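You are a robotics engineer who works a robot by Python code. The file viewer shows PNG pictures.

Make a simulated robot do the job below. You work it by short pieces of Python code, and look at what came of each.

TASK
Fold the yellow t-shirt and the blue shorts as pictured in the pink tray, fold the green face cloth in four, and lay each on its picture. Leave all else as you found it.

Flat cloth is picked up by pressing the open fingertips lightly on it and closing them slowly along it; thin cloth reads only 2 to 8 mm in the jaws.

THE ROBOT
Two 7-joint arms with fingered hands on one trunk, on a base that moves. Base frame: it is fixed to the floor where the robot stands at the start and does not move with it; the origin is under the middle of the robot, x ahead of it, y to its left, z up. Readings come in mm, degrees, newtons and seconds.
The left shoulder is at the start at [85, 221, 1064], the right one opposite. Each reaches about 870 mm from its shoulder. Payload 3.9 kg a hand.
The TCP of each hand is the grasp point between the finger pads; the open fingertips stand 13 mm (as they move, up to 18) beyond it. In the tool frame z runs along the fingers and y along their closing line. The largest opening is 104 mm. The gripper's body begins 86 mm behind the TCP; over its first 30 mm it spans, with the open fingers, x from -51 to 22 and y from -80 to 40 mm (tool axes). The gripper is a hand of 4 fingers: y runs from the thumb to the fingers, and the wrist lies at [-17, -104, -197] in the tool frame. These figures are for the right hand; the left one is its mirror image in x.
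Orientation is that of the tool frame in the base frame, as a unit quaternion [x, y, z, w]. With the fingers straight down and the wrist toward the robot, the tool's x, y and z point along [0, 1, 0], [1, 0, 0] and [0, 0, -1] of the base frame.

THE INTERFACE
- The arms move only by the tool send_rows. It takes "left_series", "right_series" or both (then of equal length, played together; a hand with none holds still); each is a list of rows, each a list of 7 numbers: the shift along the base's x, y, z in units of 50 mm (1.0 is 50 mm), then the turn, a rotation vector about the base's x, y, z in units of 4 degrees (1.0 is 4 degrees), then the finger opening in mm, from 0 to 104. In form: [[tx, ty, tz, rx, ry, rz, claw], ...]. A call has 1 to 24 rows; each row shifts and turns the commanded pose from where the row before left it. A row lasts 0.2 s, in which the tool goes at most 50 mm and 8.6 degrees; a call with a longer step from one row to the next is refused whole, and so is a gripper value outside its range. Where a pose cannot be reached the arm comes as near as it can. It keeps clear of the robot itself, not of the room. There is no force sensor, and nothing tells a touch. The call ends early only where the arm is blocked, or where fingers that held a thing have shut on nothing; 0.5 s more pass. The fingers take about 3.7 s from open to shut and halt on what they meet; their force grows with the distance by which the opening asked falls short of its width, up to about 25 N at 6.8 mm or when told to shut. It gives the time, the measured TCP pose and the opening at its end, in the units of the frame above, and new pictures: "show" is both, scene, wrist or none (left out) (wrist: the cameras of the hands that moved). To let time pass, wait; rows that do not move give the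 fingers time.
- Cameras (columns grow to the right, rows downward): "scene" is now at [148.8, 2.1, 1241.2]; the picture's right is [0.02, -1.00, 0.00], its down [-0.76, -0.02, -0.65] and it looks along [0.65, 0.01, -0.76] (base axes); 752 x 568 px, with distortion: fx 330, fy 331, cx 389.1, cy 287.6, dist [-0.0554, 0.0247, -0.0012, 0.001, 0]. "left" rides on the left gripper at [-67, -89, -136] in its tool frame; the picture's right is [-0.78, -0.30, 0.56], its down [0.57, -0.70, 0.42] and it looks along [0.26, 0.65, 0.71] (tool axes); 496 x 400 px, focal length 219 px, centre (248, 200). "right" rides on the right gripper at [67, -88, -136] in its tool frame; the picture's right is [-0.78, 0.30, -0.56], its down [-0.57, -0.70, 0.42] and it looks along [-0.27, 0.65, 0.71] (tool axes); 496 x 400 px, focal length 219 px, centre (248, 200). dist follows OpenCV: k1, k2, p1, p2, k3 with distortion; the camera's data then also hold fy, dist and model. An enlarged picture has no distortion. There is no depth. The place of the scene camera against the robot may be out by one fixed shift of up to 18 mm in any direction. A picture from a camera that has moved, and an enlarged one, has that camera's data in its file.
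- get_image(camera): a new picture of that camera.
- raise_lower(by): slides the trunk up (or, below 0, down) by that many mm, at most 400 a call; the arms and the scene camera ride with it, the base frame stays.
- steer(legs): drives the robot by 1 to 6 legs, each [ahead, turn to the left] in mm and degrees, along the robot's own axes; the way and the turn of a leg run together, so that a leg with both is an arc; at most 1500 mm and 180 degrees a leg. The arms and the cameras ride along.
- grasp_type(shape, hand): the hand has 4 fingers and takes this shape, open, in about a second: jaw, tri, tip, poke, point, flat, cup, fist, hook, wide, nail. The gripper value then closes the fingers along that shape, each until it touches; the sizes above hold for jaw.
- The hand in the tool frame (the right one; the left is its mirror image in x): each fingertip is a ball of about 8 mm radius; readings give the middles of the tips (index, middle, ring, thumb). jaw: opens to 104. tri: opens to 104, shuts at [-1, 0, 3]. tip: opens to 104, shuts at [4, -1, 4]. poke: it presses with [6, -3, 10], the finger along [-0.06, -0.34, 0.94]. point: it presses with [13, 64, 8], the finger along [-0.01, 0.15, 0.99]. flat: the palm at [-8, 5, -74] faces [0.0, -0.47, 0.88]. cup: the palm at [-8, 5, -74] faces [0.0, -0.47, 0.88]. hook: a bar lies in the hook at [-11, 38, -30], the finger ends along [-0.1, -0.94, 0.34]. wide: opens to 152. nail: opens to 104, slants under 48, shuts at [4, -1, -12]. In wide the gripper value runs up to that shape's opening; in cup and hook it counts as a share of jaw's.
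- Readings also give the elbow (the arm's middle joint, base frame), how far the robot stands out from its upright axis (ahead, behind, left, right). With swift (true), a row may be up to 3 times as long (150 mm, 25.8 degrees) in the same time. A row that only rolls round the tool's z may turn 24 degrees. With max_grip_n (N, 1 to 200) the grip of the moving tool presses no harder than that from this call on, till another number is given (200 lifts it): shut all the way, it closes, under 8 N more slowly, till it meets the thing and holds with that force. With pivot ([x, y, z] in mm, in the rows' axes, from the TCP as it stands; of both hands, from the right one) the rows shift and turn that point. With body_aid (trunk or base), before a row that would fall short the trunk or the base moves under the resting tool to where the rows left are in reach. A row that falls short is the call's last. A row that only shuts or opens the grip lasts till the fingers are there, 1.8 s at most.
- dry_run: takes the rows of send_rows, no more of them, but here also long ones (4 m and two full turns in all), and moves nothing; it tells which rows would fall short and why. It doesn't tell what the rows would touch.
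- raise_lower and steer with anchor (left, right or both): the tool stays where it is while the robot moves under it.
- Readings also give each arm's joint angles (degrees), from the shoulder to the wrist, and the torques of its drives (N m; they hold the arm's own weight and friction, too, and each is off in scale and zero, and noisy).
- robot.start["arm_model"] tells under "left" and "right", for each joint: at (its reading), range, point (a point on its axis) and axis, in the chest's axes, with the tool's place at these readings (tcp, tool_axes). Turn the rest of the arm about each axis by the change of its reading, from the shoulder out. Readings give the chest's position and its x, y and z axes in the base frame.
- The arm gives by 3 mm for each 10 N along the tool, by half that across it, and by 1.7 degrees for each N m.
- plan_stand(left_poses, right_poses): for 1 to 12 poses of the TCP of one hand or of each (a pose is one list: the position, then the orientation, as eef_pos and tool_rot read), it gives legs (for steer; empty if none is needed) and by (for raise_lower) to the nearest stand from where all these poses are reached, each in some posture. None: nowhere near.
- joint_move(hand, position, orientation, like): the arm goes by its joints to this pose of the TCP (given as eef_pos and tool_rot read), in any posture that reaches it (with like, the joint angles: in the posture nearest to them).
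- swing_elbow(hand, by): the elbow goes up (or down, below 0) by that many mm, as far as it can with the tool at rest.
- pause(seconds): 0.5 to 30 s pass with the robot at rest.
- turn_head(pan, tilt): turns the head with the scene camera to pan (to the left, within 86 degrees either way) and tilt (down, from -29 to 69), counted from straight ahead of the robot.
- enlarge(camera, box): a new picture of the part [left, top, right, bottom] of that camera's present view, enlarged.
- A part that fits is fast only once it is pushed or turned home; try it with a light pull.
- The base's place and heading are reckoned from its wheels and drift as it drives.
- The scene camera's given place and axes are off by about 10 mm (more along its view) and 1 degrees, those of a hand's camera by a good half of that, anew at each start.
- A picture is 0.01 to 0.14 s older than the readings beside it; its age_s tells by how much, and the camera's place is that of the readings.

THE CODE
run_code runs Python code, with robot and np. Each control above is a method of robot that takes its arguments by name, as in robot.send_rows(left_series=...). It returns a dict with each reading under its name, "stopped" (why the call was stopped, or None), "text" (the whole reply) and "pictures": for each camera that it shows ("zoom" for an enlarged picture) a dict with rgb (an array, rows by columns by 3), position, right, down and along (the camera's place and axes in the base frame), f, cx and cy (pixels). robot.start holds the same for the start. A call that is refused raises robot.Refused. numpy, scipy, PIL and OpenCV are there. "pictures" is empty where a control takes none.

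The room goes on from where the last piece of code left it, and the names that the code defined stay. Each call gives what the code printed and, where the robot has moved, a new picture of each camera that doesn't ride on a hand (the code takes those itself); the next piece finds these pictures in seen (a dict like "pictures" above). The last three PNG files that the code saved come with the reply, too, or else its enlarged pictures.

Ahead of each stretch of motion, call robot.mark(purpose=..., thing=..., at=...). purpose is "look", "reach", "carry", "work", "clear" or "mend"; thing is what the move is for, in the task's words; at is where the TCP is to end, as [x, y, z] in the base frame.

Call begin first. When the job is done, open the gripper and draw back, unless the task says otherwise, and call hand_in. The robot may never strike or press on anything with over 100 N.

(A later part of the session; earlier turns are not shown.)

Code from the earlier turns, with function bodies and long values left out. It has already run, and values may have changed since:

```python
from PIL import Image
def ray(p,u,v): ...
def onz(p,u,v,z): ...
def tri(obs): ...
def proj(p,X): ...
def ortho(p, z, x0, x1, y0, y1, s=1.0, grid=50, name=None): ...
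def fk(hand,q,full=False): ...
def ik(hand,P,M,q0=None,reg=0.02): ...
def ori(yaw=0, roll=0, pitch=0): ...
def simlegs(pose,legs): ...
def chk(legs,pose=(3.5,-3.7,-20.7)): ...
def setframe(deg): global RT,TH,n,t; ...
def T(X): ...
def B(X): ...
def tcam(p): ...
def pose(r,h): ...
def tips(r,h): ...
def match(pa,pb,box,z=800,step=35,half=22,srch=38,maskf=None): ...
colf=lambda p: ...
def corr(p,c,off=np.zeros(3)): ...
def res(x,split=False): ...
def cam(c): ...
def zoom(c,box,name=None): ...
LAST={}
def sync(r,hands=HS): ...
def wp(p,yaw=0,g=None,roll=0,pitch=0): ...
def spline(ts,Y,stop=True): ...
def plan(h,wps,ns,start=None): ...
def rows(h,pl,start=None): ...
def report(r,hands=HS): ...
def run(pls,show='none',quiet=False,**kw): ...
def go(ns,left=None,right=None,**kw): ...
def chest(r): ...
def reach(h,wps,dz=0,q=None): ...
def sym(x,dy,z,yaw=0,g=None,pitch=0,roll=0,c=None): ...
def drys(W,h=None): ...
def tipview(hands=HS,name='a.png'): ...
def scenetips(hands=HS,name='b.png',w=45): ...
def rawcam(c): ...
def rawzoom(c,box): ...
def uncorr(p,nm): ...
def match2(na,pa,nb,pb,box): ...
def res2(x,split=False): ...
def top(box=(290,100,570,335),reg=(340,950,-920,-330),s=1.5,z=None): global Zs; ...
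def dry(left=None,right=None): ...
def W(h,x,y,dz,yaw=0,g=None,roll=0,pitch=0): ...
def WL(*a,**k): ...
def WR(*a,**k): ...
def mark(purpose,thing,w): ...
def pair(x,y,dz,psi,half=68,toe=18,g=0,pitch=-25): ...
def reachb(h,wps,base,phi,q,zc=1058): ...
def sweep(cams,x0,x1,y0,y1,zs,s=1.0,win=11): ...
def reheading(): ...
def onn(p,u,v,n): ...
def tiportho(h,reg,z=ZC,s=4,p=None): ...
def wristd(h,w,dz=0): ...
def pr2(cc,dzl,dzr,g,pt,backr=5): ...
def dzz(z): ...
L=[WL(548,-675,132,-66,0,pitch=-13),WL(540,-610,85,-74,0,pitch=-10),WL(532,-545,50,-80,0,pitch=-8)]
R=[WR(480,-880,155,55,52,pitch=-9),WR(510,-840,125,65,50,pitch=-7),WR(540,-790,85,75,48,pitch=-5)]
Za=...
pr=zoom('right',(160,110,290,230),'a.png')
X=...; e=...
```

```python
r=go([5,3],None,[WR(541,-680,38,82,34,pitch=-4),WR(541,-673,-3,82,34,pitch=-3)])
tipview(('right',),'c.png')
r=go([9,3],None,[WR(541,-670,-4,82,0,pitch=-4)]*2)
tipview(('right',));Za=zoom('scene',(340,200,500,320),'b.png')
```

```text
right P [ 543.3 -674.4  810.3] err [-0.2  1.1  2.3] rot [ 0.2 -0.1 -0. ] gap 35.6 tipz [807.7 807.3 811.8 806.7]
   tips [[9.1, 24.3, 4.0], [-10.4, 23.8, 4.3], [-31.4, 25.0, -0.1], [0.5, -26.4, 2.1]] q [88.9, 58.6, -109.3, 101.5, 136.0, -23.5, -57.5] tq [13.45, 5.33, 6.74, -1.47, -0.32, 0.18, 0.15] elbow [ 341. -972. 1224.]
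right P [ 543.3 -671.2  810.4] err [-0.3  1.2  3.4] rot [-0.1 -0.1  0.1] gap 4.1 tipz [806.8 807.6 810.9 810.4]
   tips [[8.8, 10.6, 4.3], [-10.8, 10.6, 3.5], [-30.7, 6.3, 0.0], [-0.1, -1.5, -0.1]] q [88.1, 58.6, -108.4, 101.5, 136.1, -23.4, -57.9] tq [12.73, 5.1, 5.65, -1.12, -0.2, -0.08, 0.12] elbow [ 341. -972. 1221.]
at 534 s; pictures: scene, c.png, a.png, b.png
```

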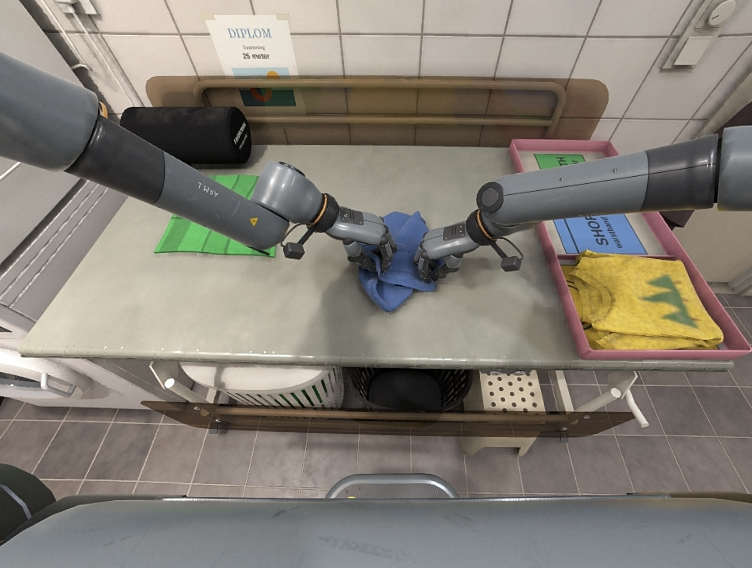

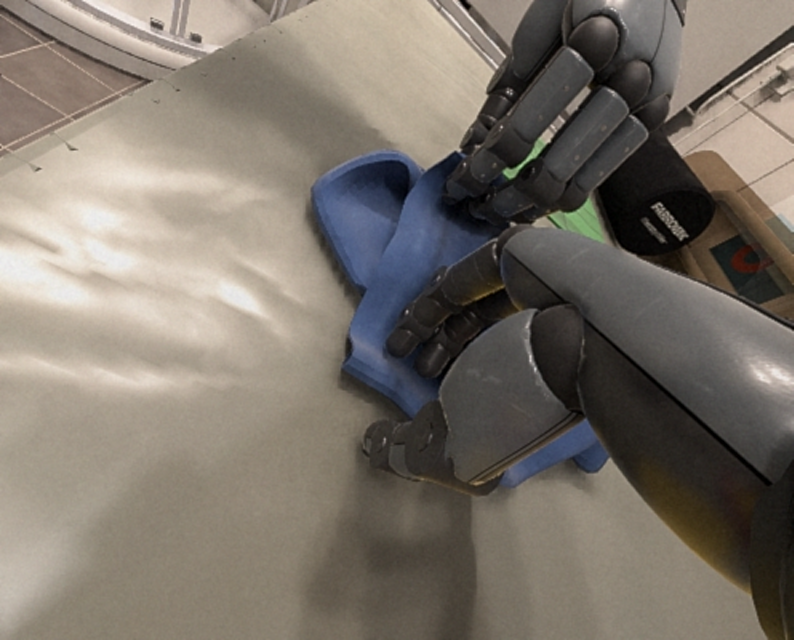

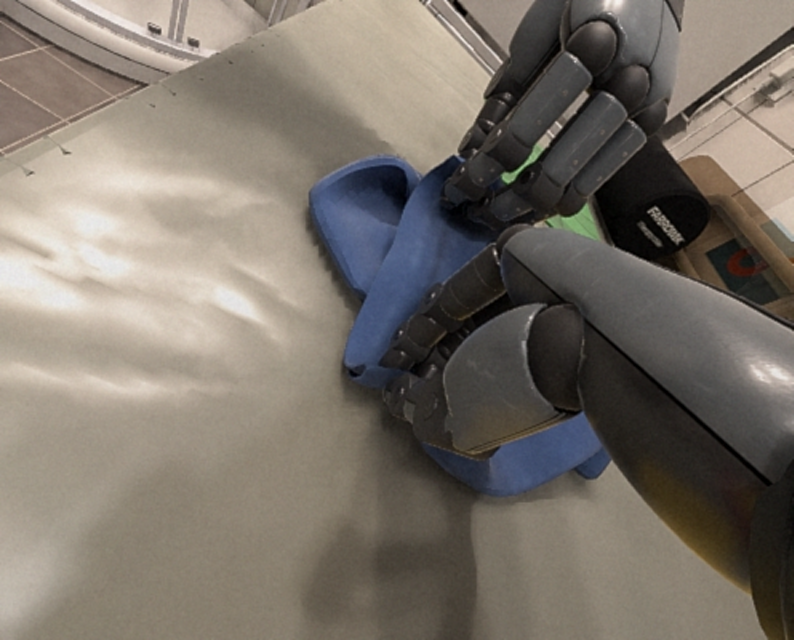

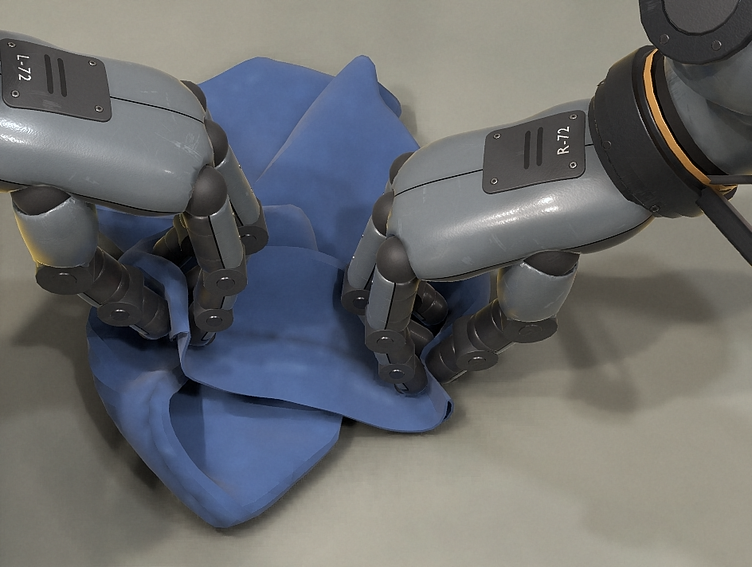

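```python
L=[WL(545,-542,110,-78,0,pitch=-10),WL(570,-540,260,-72,0,pitch=-18),WL(560,-538,385,-68,0,pitch=-26)]
R=[WR(548,-676,85,80,0,pitch=-7),WR(572,-680,260,74,0,pitch=-18),WR(560,-682,390,68,0,pitch=-26)]
if dry(L,R):
    mark('carry','blue shorts: let them hang open',R[-1])
    r=go([5,6,6],L,R)
    tipview();Za=zoom('scene',(240,20,600,290),'b.png')
```

```text
every row is in reach
left P [ 566.6 -536.7 1200.9] err [-0.4  1.1 -0.1] rot [-0.2  0.2  0.1] gap 6.9 tipz [1203.9 1202.9 1204.3 1200.4]
   tips [[-8.8, 14.1, 3.6], [11.1, 14.2, 4.7], [29.7, 6.8, -0.6], [-0.6, -1.3, -0.1]] q [127.8, 77.5, -125.3, 103.5, 5.8, 34.7, 102.5] tq [14.56, 1.77, 5.66, -3.65, 1.4, -0.31, -0.11] elbow [ 223. -174. 1353.]
right P [ 562.4 -682.7 1201.4] err [-0.1  1.7  0.4] rot [ 0.   0.  -0.1] gap 0.8 tipz [1202.2 1201.7 1203.4 1200.4]
   tips [[8.8, 10.6, 4.3], [-11.7, 8.8, 4.0], [-29.5, 3.4, -0.6], [0.6, -1.3, 0.5]] q [107.8, 89.2, -84.3, 111.6, 147.6, -39.8, -34.7] tq [11.38, 2.47, 8.58, -5.3, -0.28, 0.69, 0.14] elbow [  218. -1048.  1309.]
at 543 s; pictures: scene, a.png, b.png
```

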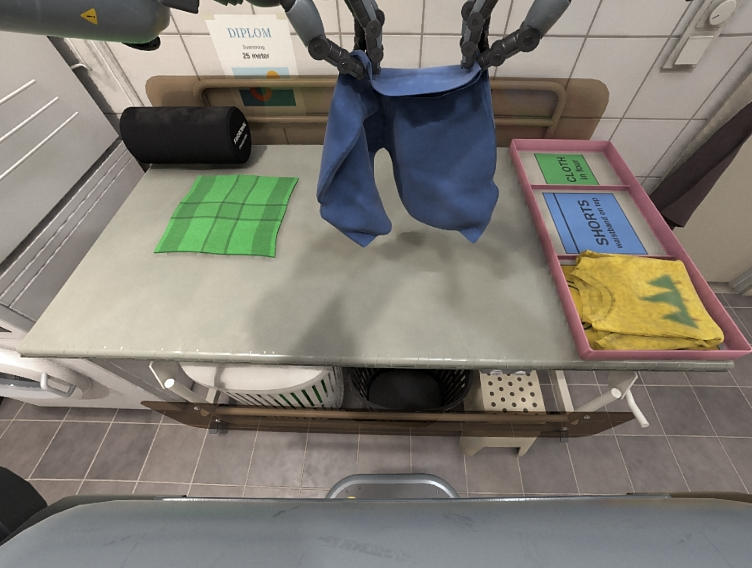

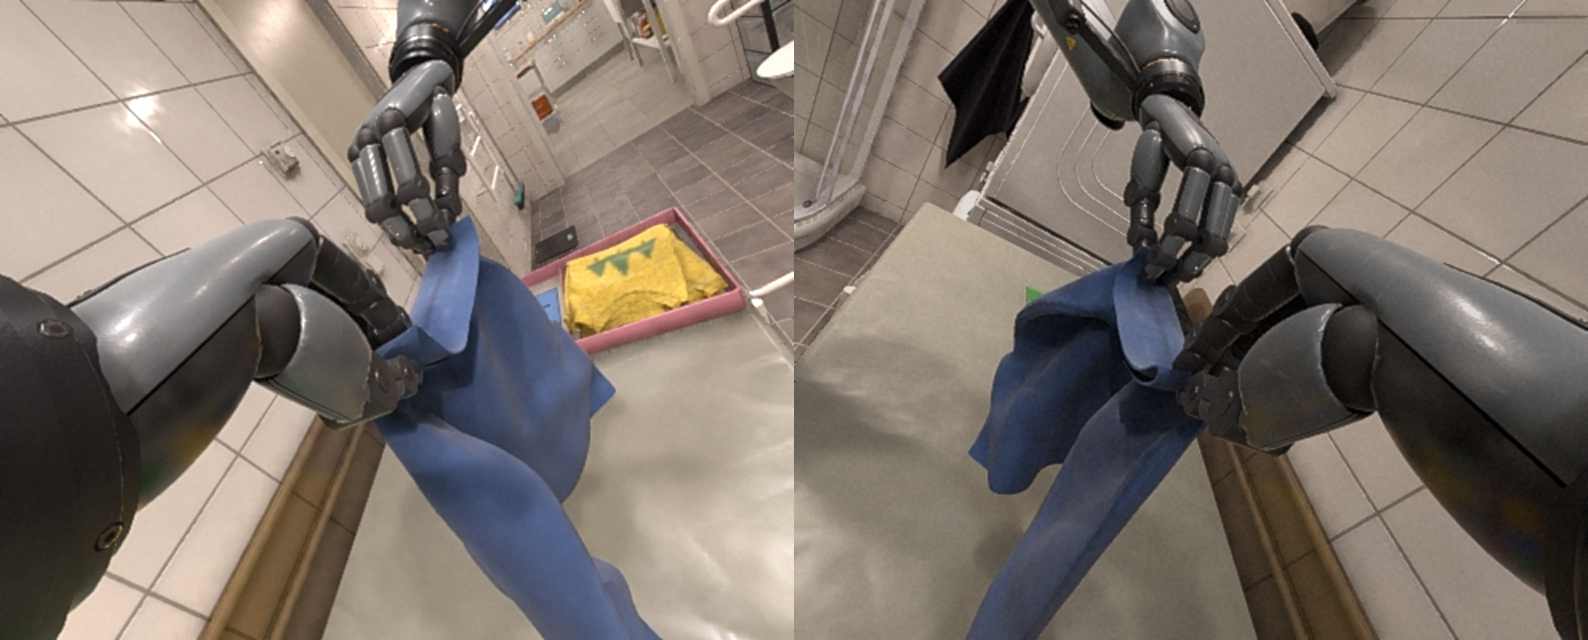

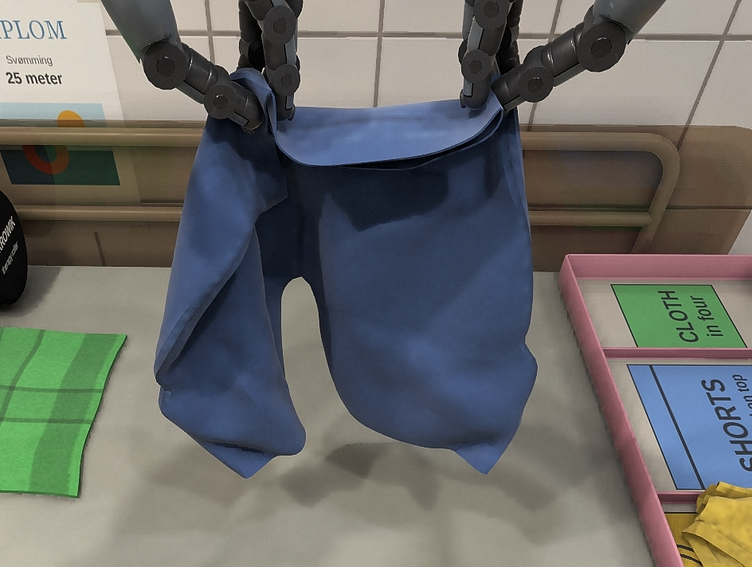

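```python
print([onn(Za,487,474,n).round() for n in (540,570,600)],[onn(Za,247,477,n).round() for n in (500,530,560)])
pts=[(415,365,-34,70),(425,305,-30,70),(540,210,-20,68),(660,105,-14,64),(742,30,-12,60)]
L=[WL(x,-580,dz-3,-y_,0,pitch=pt) for x,dz,pt,y_ in pts];R=[WR(x,-722,dz+2,y_,0,pitch=pt) for x,dz,pt,y_ in pts]
reach('left',L);reach('right',R);dry(L,R)
```

```text
[array([ 540., -733.,  913.]), array([ 570., -744.,  880.]), array([ 600., -755.,  847.])] [array([ 500., -519.,  949.]), array([ 530., -514.,  915.]), array([ 560., -509.,  882.])]
left [ 422. -580. 1178.] q [ 126.   97. -122.  138.    4.   16.   98.] err 0 0.0 elbow [ 153. -120. 1312.]
left [ 432. -580. 1118.] q [ 116.   93. -120.  138.    5.   12.   90.] err 0 0.0 elbow [ 178. -124. 1305.]
left [ 547. -580. 1023.] q [ 107.   70. -120.  113.    8.   14.   87.] err 0 0.0 elbow [ 279. -183. 1298.]
left [ 667. -580.  918.] q [  96.   46. -121.   79.   15.   22.   85.] err 0 0.0 elbow [ 356. -263. 1234.]
left [ 749. -580.  843.] q [  84.   21. -129.   35.   24.   36.   87.] err 0 0.0 elbow [ 378. -356. 1136.]
right [ 418. -724. 1178.] q [116. 123. -93. 140. 162. -40. -48.] err 0 0.0 elbow [   64. -1089.  1259.]
right [ 428. -724. 1118.] q [111. 119. -97. 141. 157. -35. -52.] err 0 0.0 elbow [   81. -1089.  1266.]
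right [ 543. -724. 1023.] q [ 103.   91. -102.  119.  150.  -29.  -54.] err 0 0.0 elbow [  215. -1058.  1288.]
right [ 663. -724.  918.] q [ 88.  65. -98.  87. 148. -30. -58.] err 0 0.0 elbow [ 323. -993. 1234.]
right [ 745. -724.  843.] q [ 78.  42. -90.  51. 146. -39. -65.] err 0 0.0 elbow [ 372. -915. 1155.]
every row is in reach
at 547 s; pictures: scene
```

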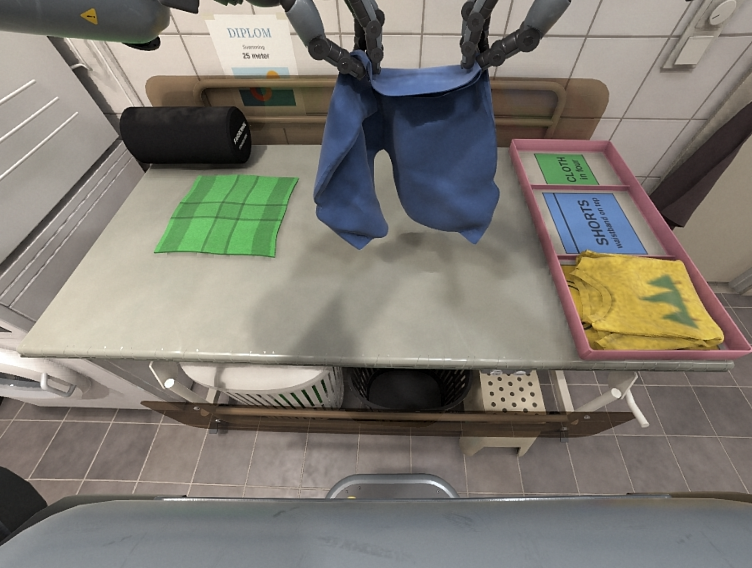

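```python
pts=[(402,368,-34,70),(415,310,-30,70),(540,215,-20,68),(662,108,-14,64),(745,26,-12,60)]
L=[WL(x,-580,dz-3,-y_,0,pitch=pt) for x,dz,pt,y_ in pts];R=[WR(x,-722,dz+2,y_,0,pitch=pt) for x,dz,pt,y_ in pts]
if dry(L,R):
    mark('carry','blue shorts: lay them flat',R[-1])
    r=go([8,4,6,7,6],L,R)
    tipview();top((280,140,560,365));
```

```text
every row is in reach
left P [ 751.8 -578.5  838.8] err [-0.2  1.3 -0.2] rot [-0.  -0.1  0.3] gap 6.4 tipz [838.2 837.2 840.8 838.6]
   tips [[-8.8, 14.1, 3.6], [11.1, 14.2, 4.7], [29.7, 6.8, -0.6], [-0.6, -1.3, -0.1]] q [81.1, 20.6, -125.0, 31.3, 17.8, 37.5, 89.8] tq [21.22, 6.85, 2.6, -4.71, 1.24, -0.02, -0.07] elbow [ 376. -358. 1122.]
right P [ 747.6 -723.2  839.9] err [-0.   1.2  0.9] rot [-0.3 -0.1 -0.1] gap 0.8 tipz [837.8 838.8 841.3 839.1]
   tips [[8.8, 10.6, 4.3], [-10.8, 9.9, 3.2], [-29.5, 3.4, -0.6], [0.6, -1.3, 0.5]] q [73.9, 42.2, -81.9, 51.6, 136.3, -39.8, -60.4] tq [19.3, 9.72, 6.83, -1.62, -0.22, 0.2, 0.2] elbow [ 369. -918. 1140.]
at 559 s; pictures: scene, a.png, b.png, o.png
```

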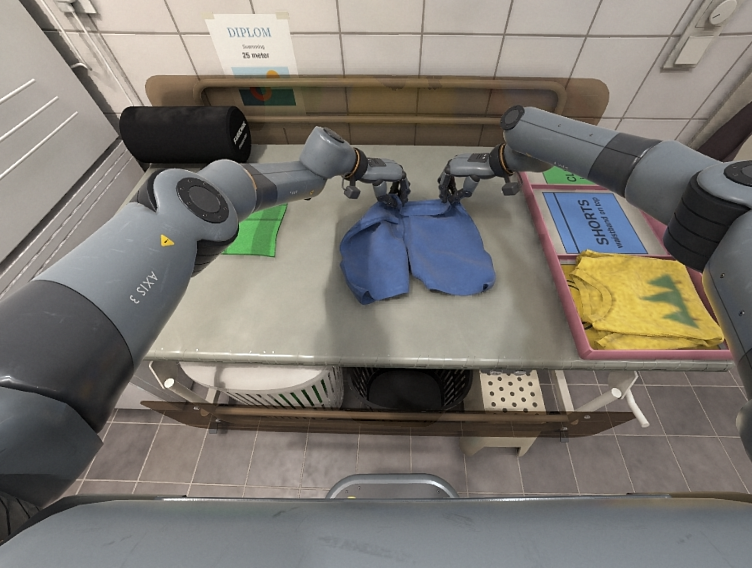

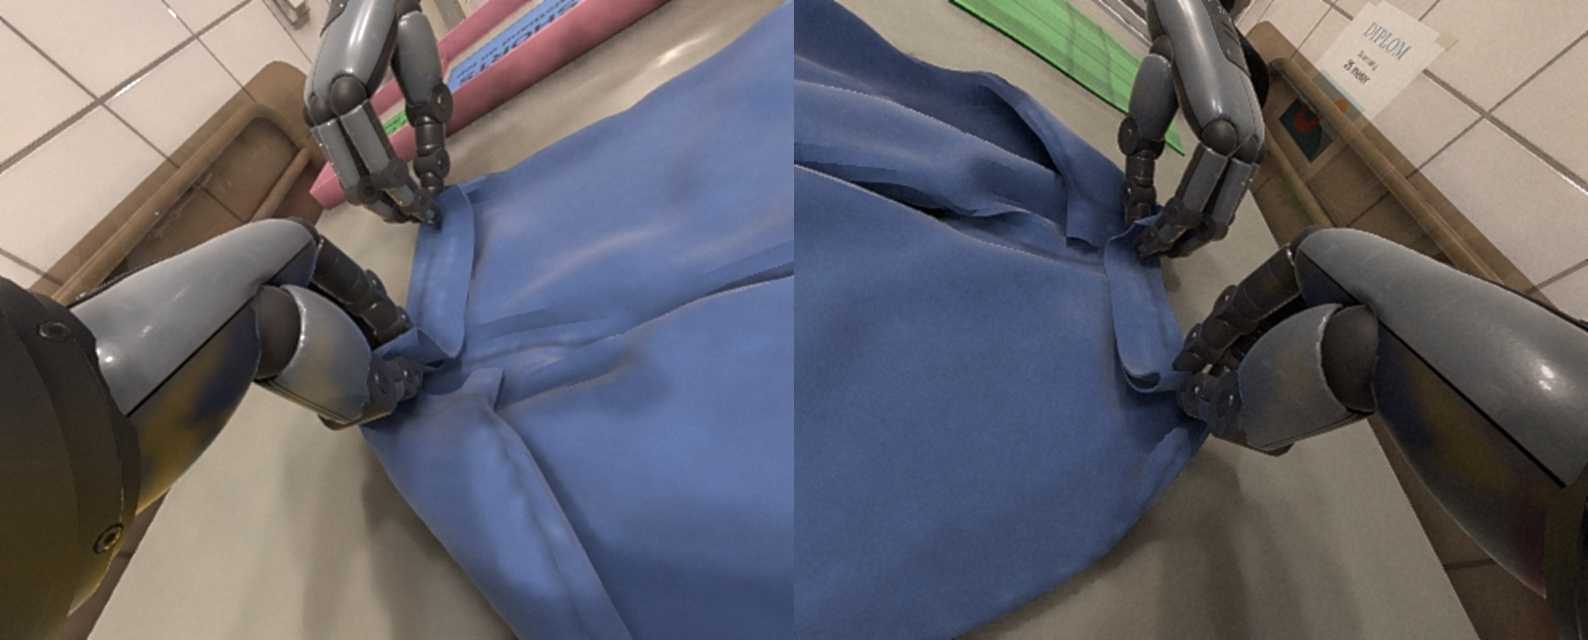

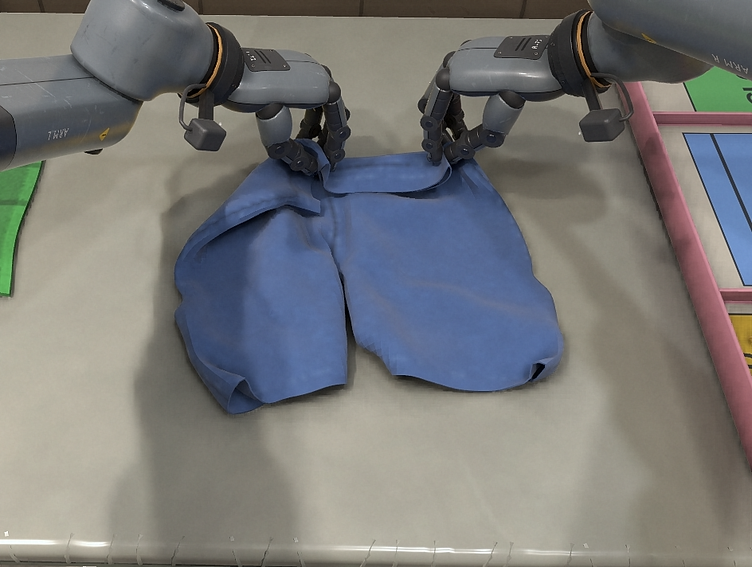

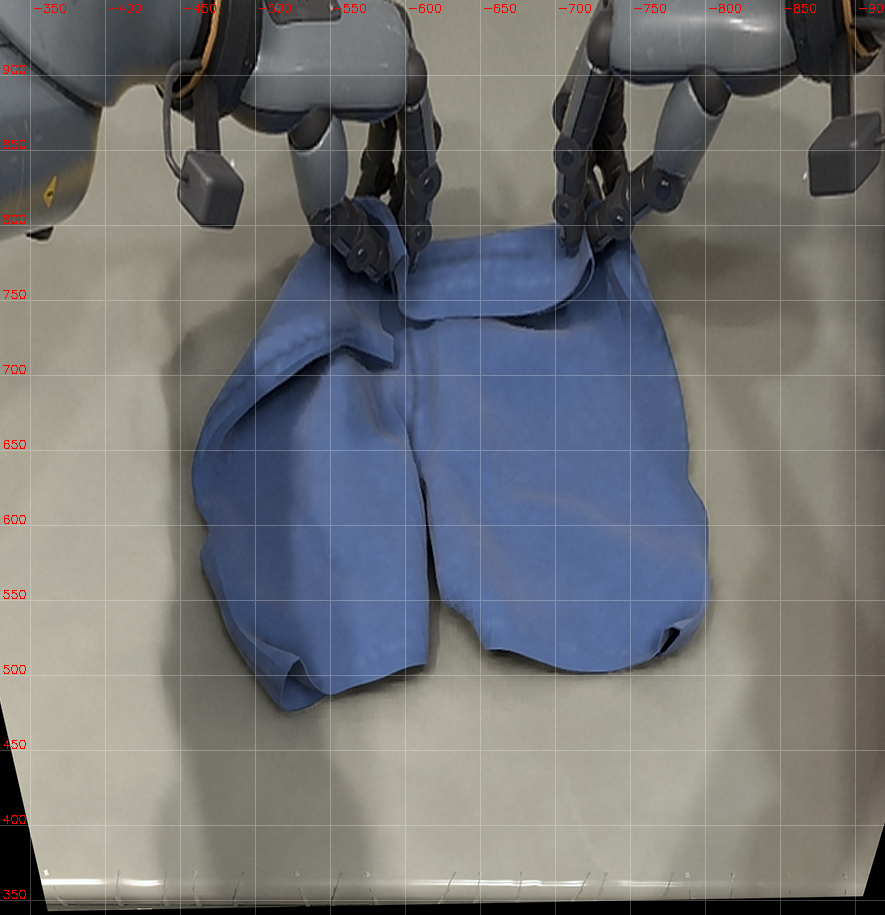

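```python
L=[WL(745,-580,16,-60,0,pitch=-12),WL(748,-578,20,-60,36,pitch=-12),WL(735,-560,75,-62,44,pitch=-10),WL(690,-545,80,-66,44,pitch=-6)]
R=[WR(747,-724,14,60,0,pitch=-12)]*4
mark('reach','blue shorts: left waist corner',WL(690,-575,10))
r=go([2,6,4,4],L,R)
tipview();top((280,140,560,365));
```

```text
left P [ 696.8 -543.5  895.6] err [-0.2  1.3 -0.4] rot [-0.3  0.  -0.2] gap 43.4 tipz [894.9 895.  898.9 888.9]
   tips [[-9.4, 28.4, 3.9], [10.1, 29.3, 3.8], [31.6, 29.7, -0.1], [0.2, -31.4, 3.3]] q [94.5, 38.6, -125.8, 60.5, 6.7, 35.2, 93.6] tq [20.12, 6.82, 4.56, -3.68, 1.32, 0.06, -0.06] elbow [ 368. -293. 1217.]
right P [ 749.4 -724.5  826. ] err [-0.1  1.9  1. ] rot [-0.3 -0.1 -0.1] gap 0.8 tipz [823.9 824.4 827.4 825.2]
   tips [[8.8, 10.6, 4.3], [-11.4, 9.4, 3.6], [-29.5, 3.4, -0.6], [0.6, -1.3, 0.5]] q [72.3, 39.8, -80.1, 47.8, 135.8, -40.9, -62.5] tq [19.11, 9.18, 6.27, -0.78, -0.01, 0.24, 0.19] elbow [ 370. -910. 1129.]
at 563 s; pictures: scene, a.png, b.png, o.png
```

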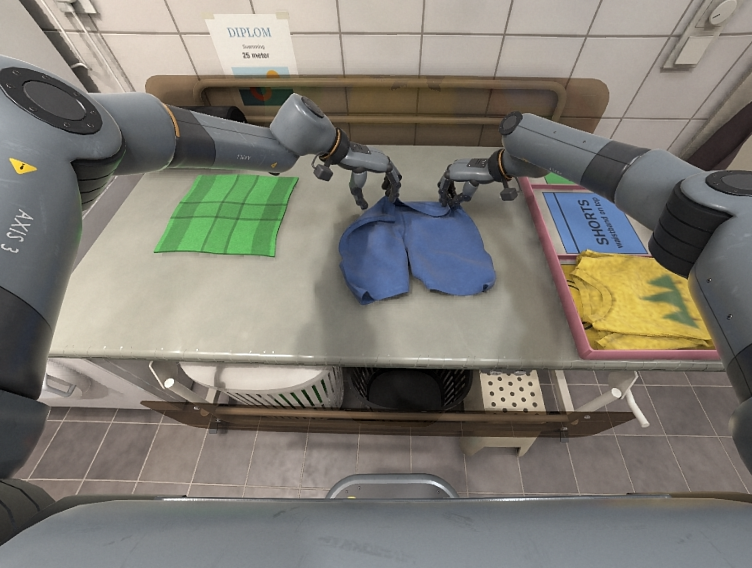

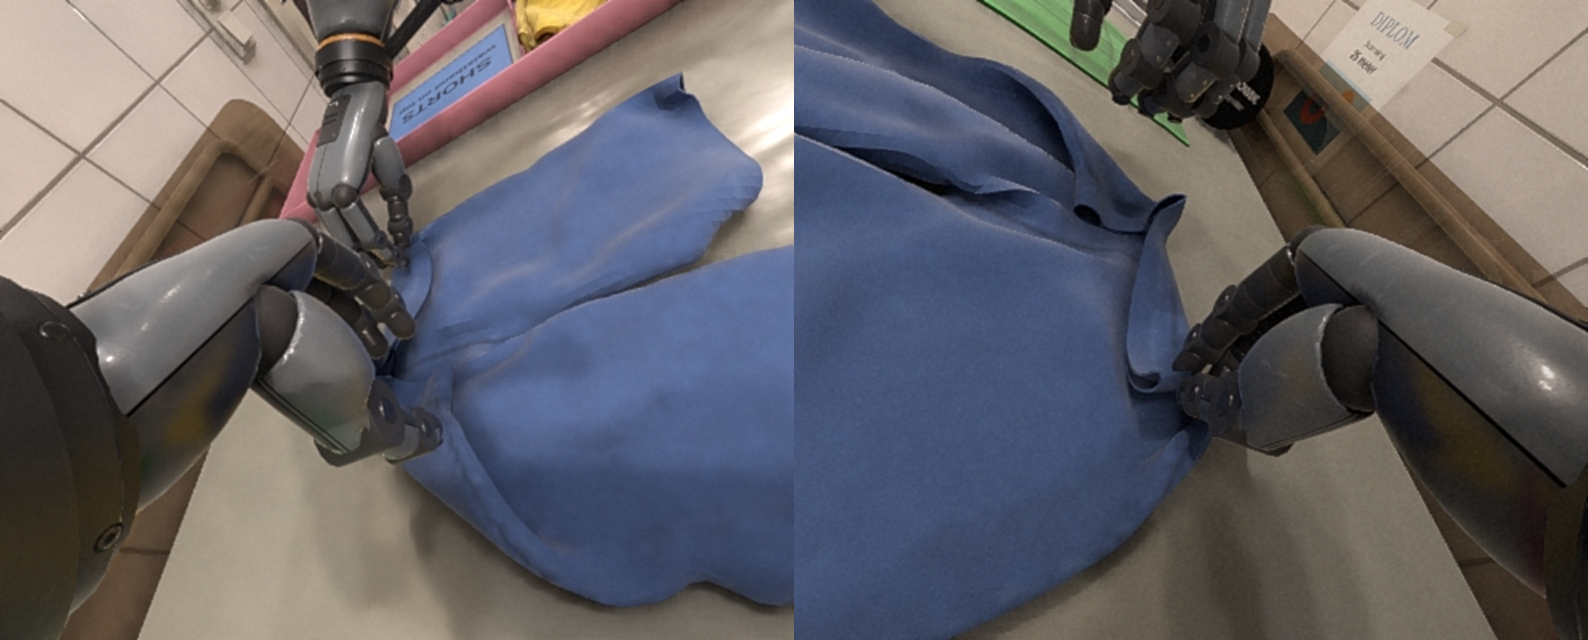

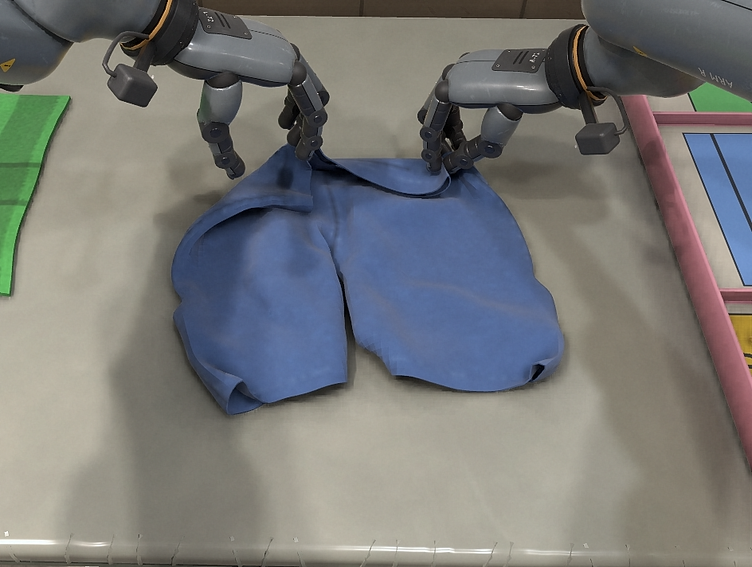

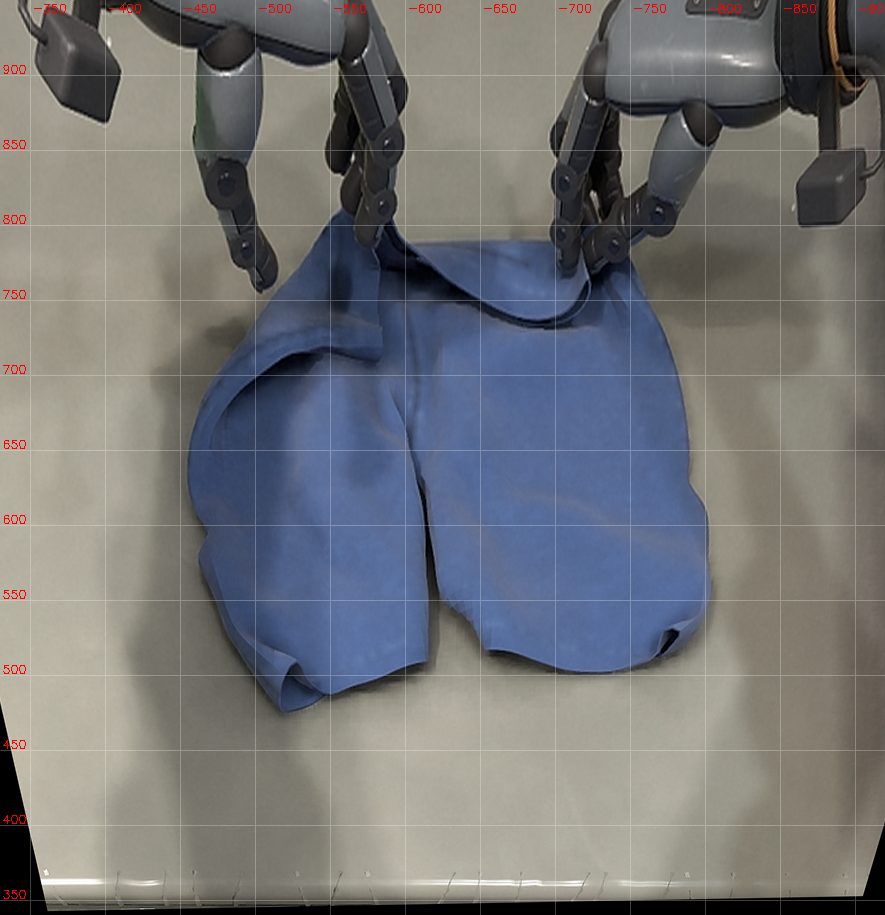

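```python
Za=zoom('scene',(335,235,425,310),'b.png');Zb=zoom('scene',(405,235,505,310),'c.png');Zc=zoom('scene',(335,185,425,253),'a.png')
```

```text
at 563 s; pictures: b.png, c.png, a.png
```

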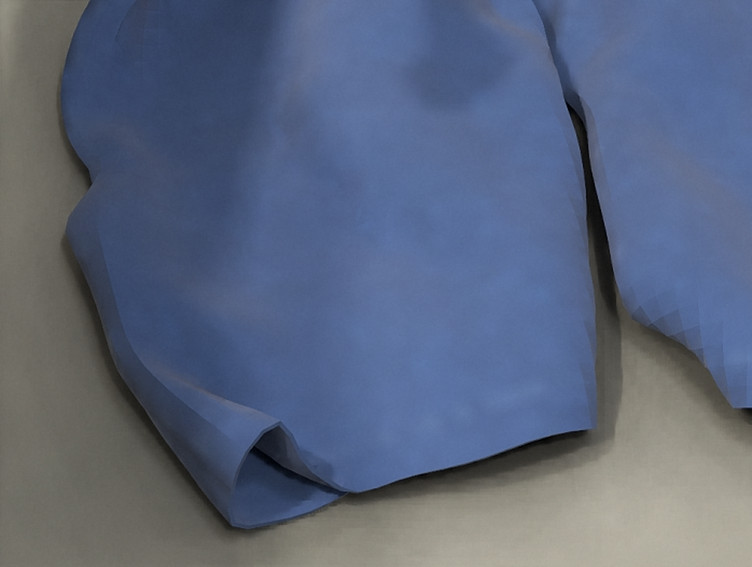

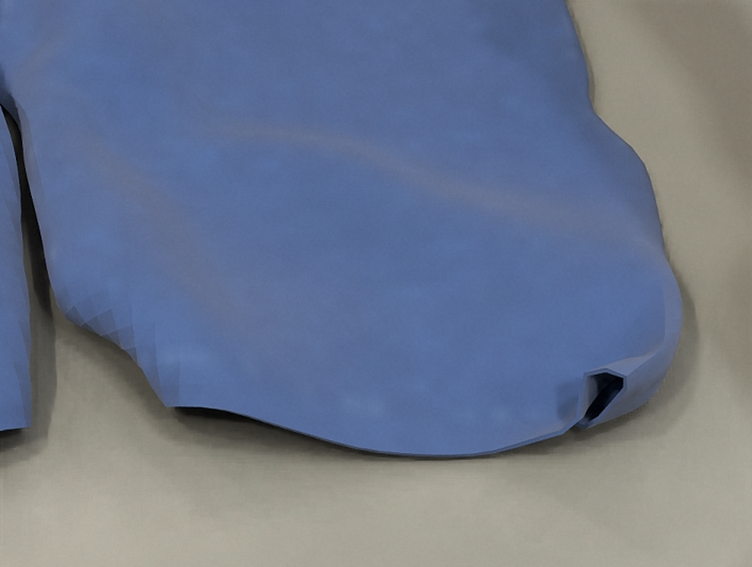

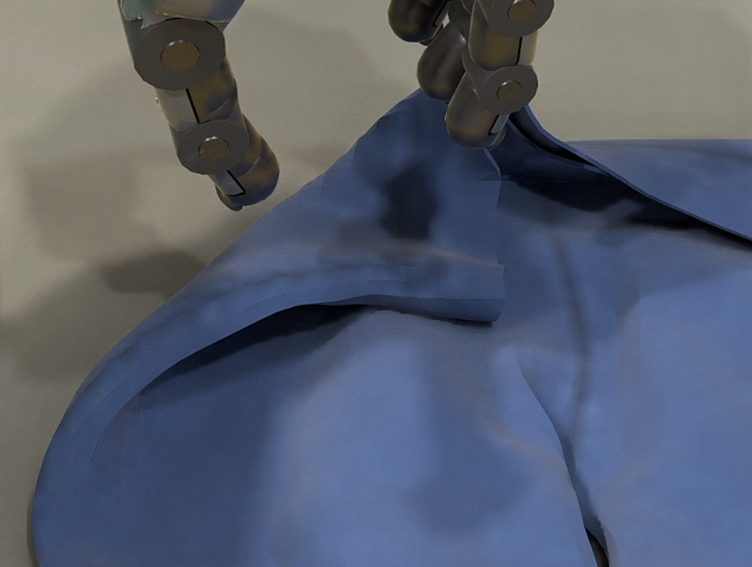

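```python
pr=zoom('right',(110,30,260,150),'b.png');pl=zoom('left',(225,200,375,320),'c.png')
```

```text
at 563 s; pictures: b.png, c.png
```

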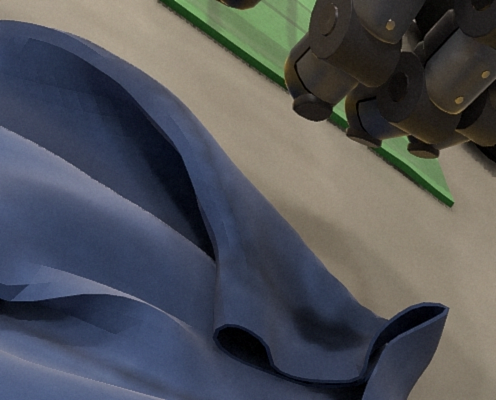

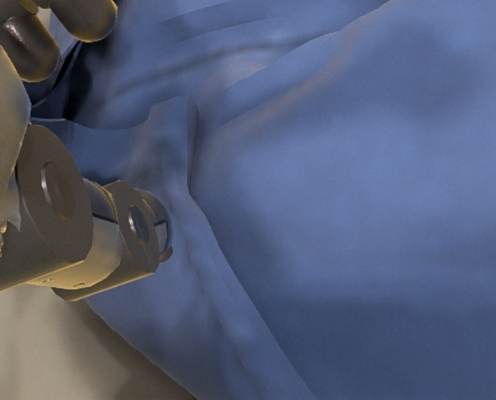

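```python
for nm,obs in [('corner near',[(Zc,498,318),(pr,215,334),(pl,195,98)]),('corner top',[(Zc,504,266),(pr,262,343),(pl,152,105)]),('edge low',[(Zc,500,180),(pr,350,381)]),('arch kink',[(Zc,370,303),(pr,213,258),(pl,190,193)]),('crest',[(Zc,500,105),(pr,446,307)])]:
    X,e=tri(obs);print(nm,X.round(),e)
```

```text
corner near [ 701. -587.  812.] [3.9, 2.9, 4.9]
corner top [ 717. -587.  816.] [2.2, 4.1, 4.5]
edge low [ 752. -584.  813.] [3.4, 3.4]
arch kink [ 702. -550.  815.] [3.8, 3.5, 4.6]
crest [ 758. -583.  848.] [5.9, 5.9]
at 563 s; pictures: none, as the robot has not moved
```

```python
R=[WR(752,-724,16,60,30,pitch=-12),WR(752,-728,70,55,40,pitch=-12),WR(700,-715,85,25,54,pitch=-20)]
L=[WL(685,-535,80,-62,40,pitch=-6),WL(650,-520,75,-55,25,pitch=-6),WL(620,-520,70,-50,10,pitch=-6)]
mark('work','blue shorts: flatten the waistband',WR(800,-690,12))
r=go([5,4,7],L,R)
tipview();top((280,140,560,365));
```

```text
left P [ 626.2 -519.1  885.5] err [-0.8  0.7 -0.5] rot [-0.1 -0.  -0.1] gap 9.7 tipz [883.7 882.6 886.5 881.5]
   tips [[-8.0, 12.8, 3.2], [11.3, 12.6, 4.3], [31.1, 14.6, 0.5], [-0.5, -14.4, 2.5]] q [100.2, 54.4, -128.3, 93.1, 2.5, 7.4, 103.2] tq [17.48, 5.38, 5.6, -2.51, 0.49, -0.15, -0.08] elbow [ 332. -230. 1261.]
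right P [ 702.4 -715.6  896.2] err [-0.2  1.8  0.2] rot [-0.1 -0.   0. ] gap 52.1 tipz [904.2 905.  908.2 881.2]
   tips [[10.9, 34.7, 4.1], [-11.3, 35.1, 3.4], [-32.0, 34.0, -0.3], [-1.2, -35.9, 2.9]] q [117.9, 38.1, -146.2, 95.8, 163.5, 22.8, -16.2] tq [16.19, 5.24, 3.02, -6.49, -0.55, 0.77, 0.13] elbow [ 356. -854. 1325.]
at 567 s; pictures: scene, a.png, b.png, o.png
```

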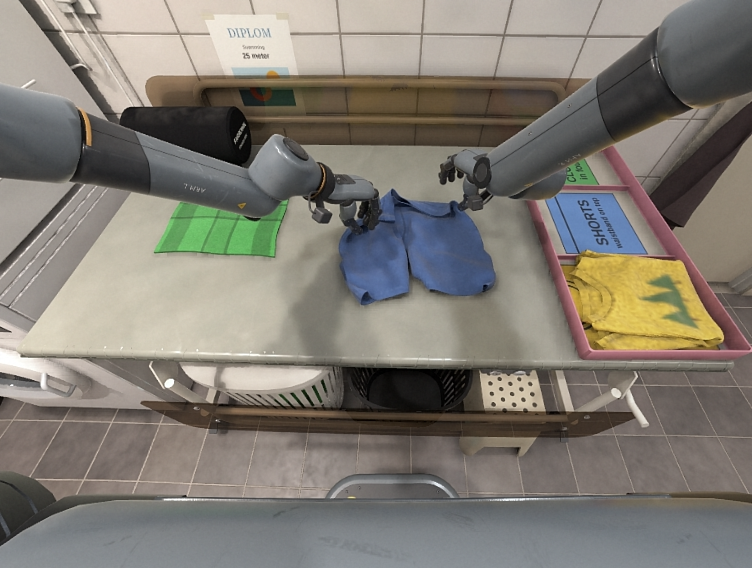

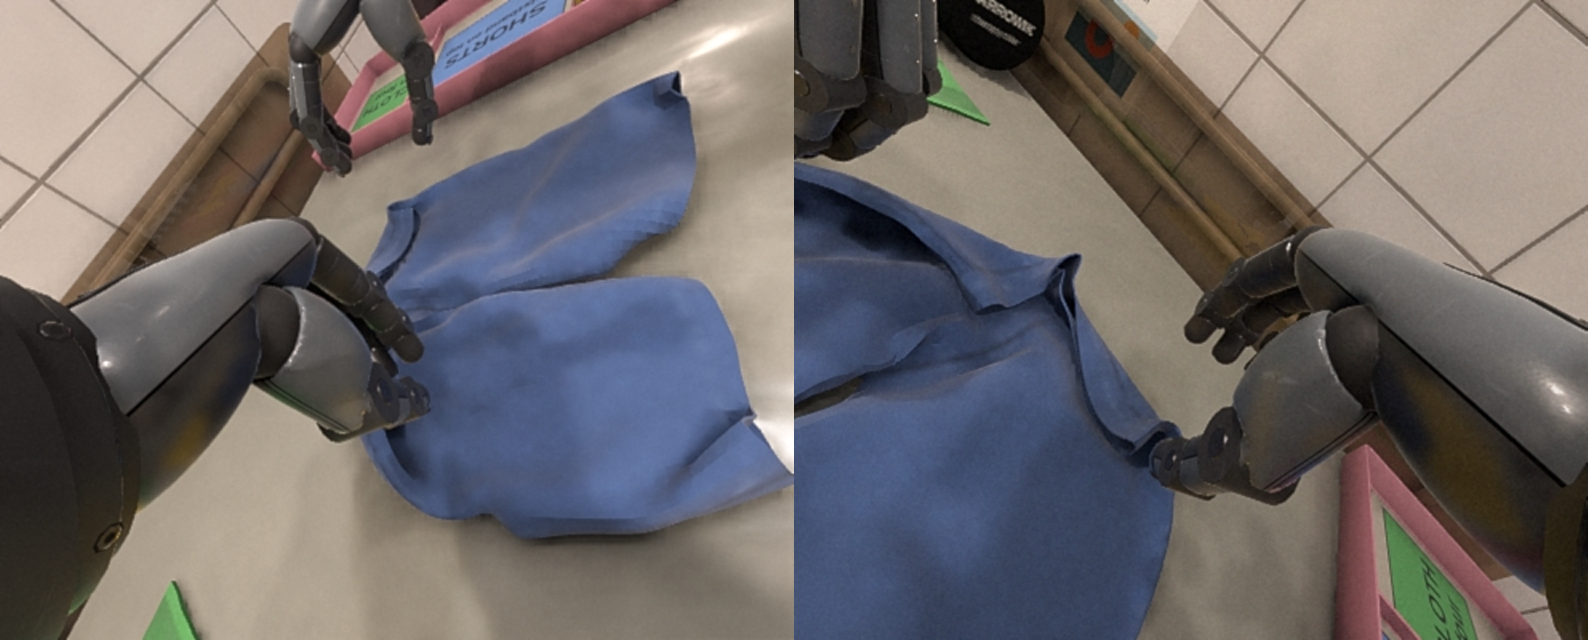

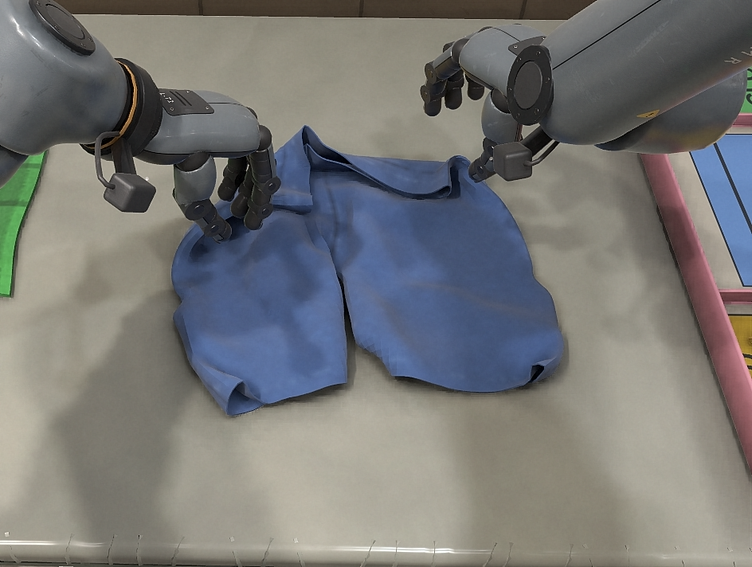

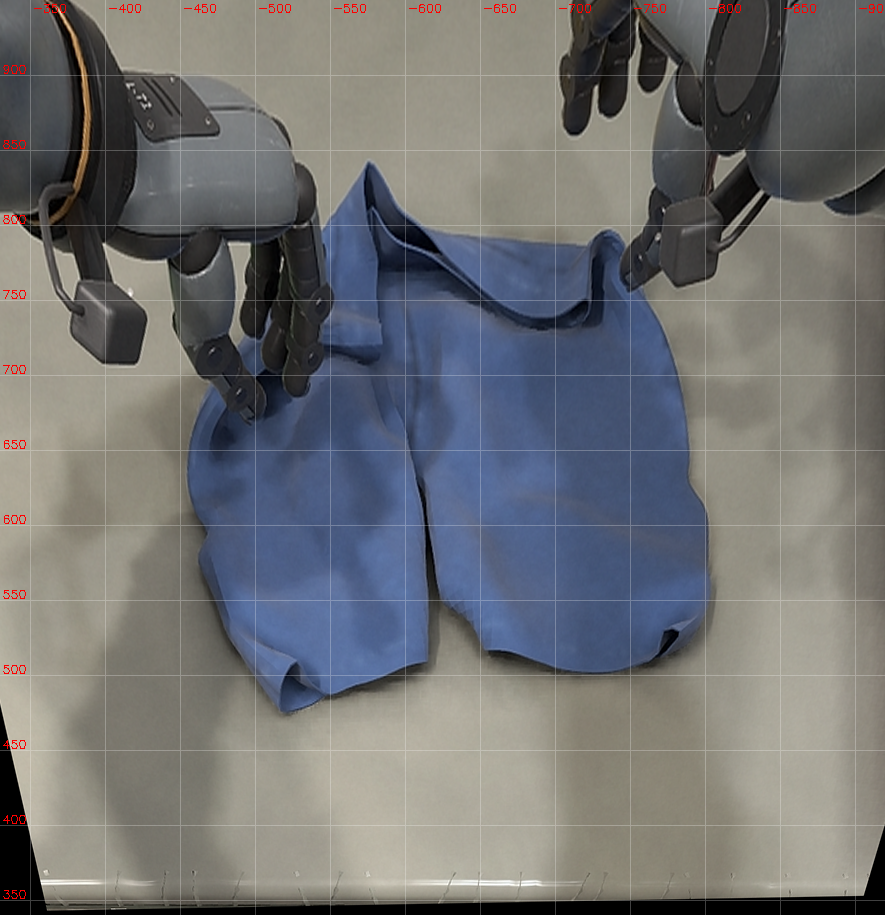

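```python
r=robot.raise_lower(by=-110,anchor='both');LAST['r']=r;reheading();report(r);print(chest(r)[0])
L=[WL(632,-572,40,-58,0,pitch=-4),WL(634,-586,-1.5,-60,0,pitch=-3)]
R=[WR(712,-680,50,42,54,pitch=-23),WR(720,-672,16.5,45,54,pitch=-24)]
R2=[WR(790,-676,16,35,54,pitch=-25),WR(862,-681,15,24,54,pitch=-27),WR(845,-684,70,20,54,pitch=-25)]
reach('right',R+R2);reach('left',L);dry(L+L[-1:]*3,R+R2)
```

```text
left P [ 626.2 -518.4  885.7] err [-0.8  1.5 -0.3] rot [-0.3  0.1 -0.1] gap 9.8 tipz [883.9 882.7 886.6 881.7]
   tips [[-8.0, 12.8, 3.2], [11.3, 12.6, 4.3], [31.1, 14.6, 0.5], [-0.5, -14.4, 2.5]] q [107.8, 55.3, -132.9, 95.9, 7.1, 9.3, 102.6] tq [17.47, 3.89, 5.55, -3.26, 0.53, -0.23, -0.1] elbow [ 324. -235. 1256.]
right P [ 702.9 -715.5  896.5] err [0.4 1.9 0.5] rot [0.3 0.2 0.1] gap 52.2 tipz [904.6 905.2 907.2 881.5]
   tips [[10.9, 34.7, 4.1], [-11.3, 35.1, 3.4], [-32.8, 33.7, 0.6], [-1.2, -35.9, 2.9]] q [122.9, 40.7, -146.6, 97.9, 164.6, 19.4, -16.4] tq [15.61, 5.09, 3.38, -7.47, -0.66, 0.79, 0.17] elbow [ 342. -860. 1312.]
[   6.9 -595.6 1130.3]
right [ 715. -682.  861.] q [ 101.   51. -125.   92.  127.   12.  -12.] err 0 0.0 elbow [ 356. -929. 1228.]
right [ 723. -674.  828.] q [  91.   50. -118.   86.  110.   11.   -3.] err 0 0.0 elbow [ 363. -936. 1181.]
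right [ 793. -678.  827.] q [  91.   38. -121.   68.  123.   11.   -3.] err 0 0.0 elbow [ 384. -882. 1165.]
right [ 865. -683.  826.] q [  83.   22. -118.   37.  123.    4.    4.] err 0 0.0 elbow [ 389. -818. 1103.]
right [ 848. -686.  881.] q [ 103.   21. -145.   54.  156.    9.    1.] err 0 0.0 elbow [ 389. -793. 1197.]
left [ 639. -572.  856.] q [ 104.   43. -131.   84.    9.   15.  101.] err 0 0.0 elbow [ 356. -284. 1230.]
left [ 641. -586.  814.] q [  98.   38. -130.   78.    9.   16.   98.] err 0 0.0 elbow [ 369. -300. 1197.]
every row is in reach
at 568 s; pictures: scene
```

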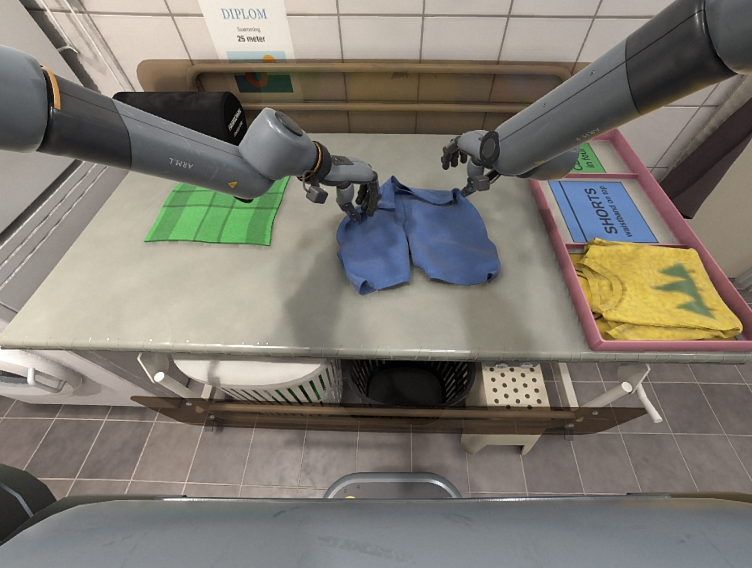

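```python
r=robot.swing_elbow(hand='right',by=-160);r=robot.swing_elbow(hand='left',by=-110)
r=robot.raise_lower(by=-70,anchor='both');LAST['r']=r;reheading();report(r);print(chest(r)[0],r['stopped'])
dry(L+L[-1:]*3,R+R2)
```

```text
left P [ 626.5 -518.4  886.5] err [-0.5  1.4  0.5] rot [-0.   0.1 -0.1] gap 9.8 tipz [884.7 883.5 887.5 882.5]
   tips [[-8.0, 12.8, 3.2], [11.3, 12.6, 4.3], [31.1, 14.6, 0.5], [-0.5, -14.4, 2.5]] q [80.5, 62.1, -85.5, 85.6, -67.8, 34.8, 157.9] tq [17.0, 6.26, 7.29, -0.88, 1.4, -0.86, -0.13] elbow [ 310. -185. 1133.]
right P [ 704.  -716.3  896.6] err [1.5 1.2 0.6] rot [0.5 0.1 0.7] gap 52.2 tipz [904.8 905.4 907.4 881.5]
   tips [[10.9, 34.7, 4.1], [-11.3, 35.1, 3.4], [-32.8, 33.7, 0.6], [-1.2, -35.9, 2.9]] q [127.1, 43.3, -146.7, 99.0, 164.8, 15.5, -16.9] tq [15.35, 3.79, 3.69, -7.76, -0.68, 0.78, 0.17] elbow [ 328. -866. 1296.]
[   7.12 -595.56 1096.4 ] None
every row is in reach
at 572 s; pictures: scene
```

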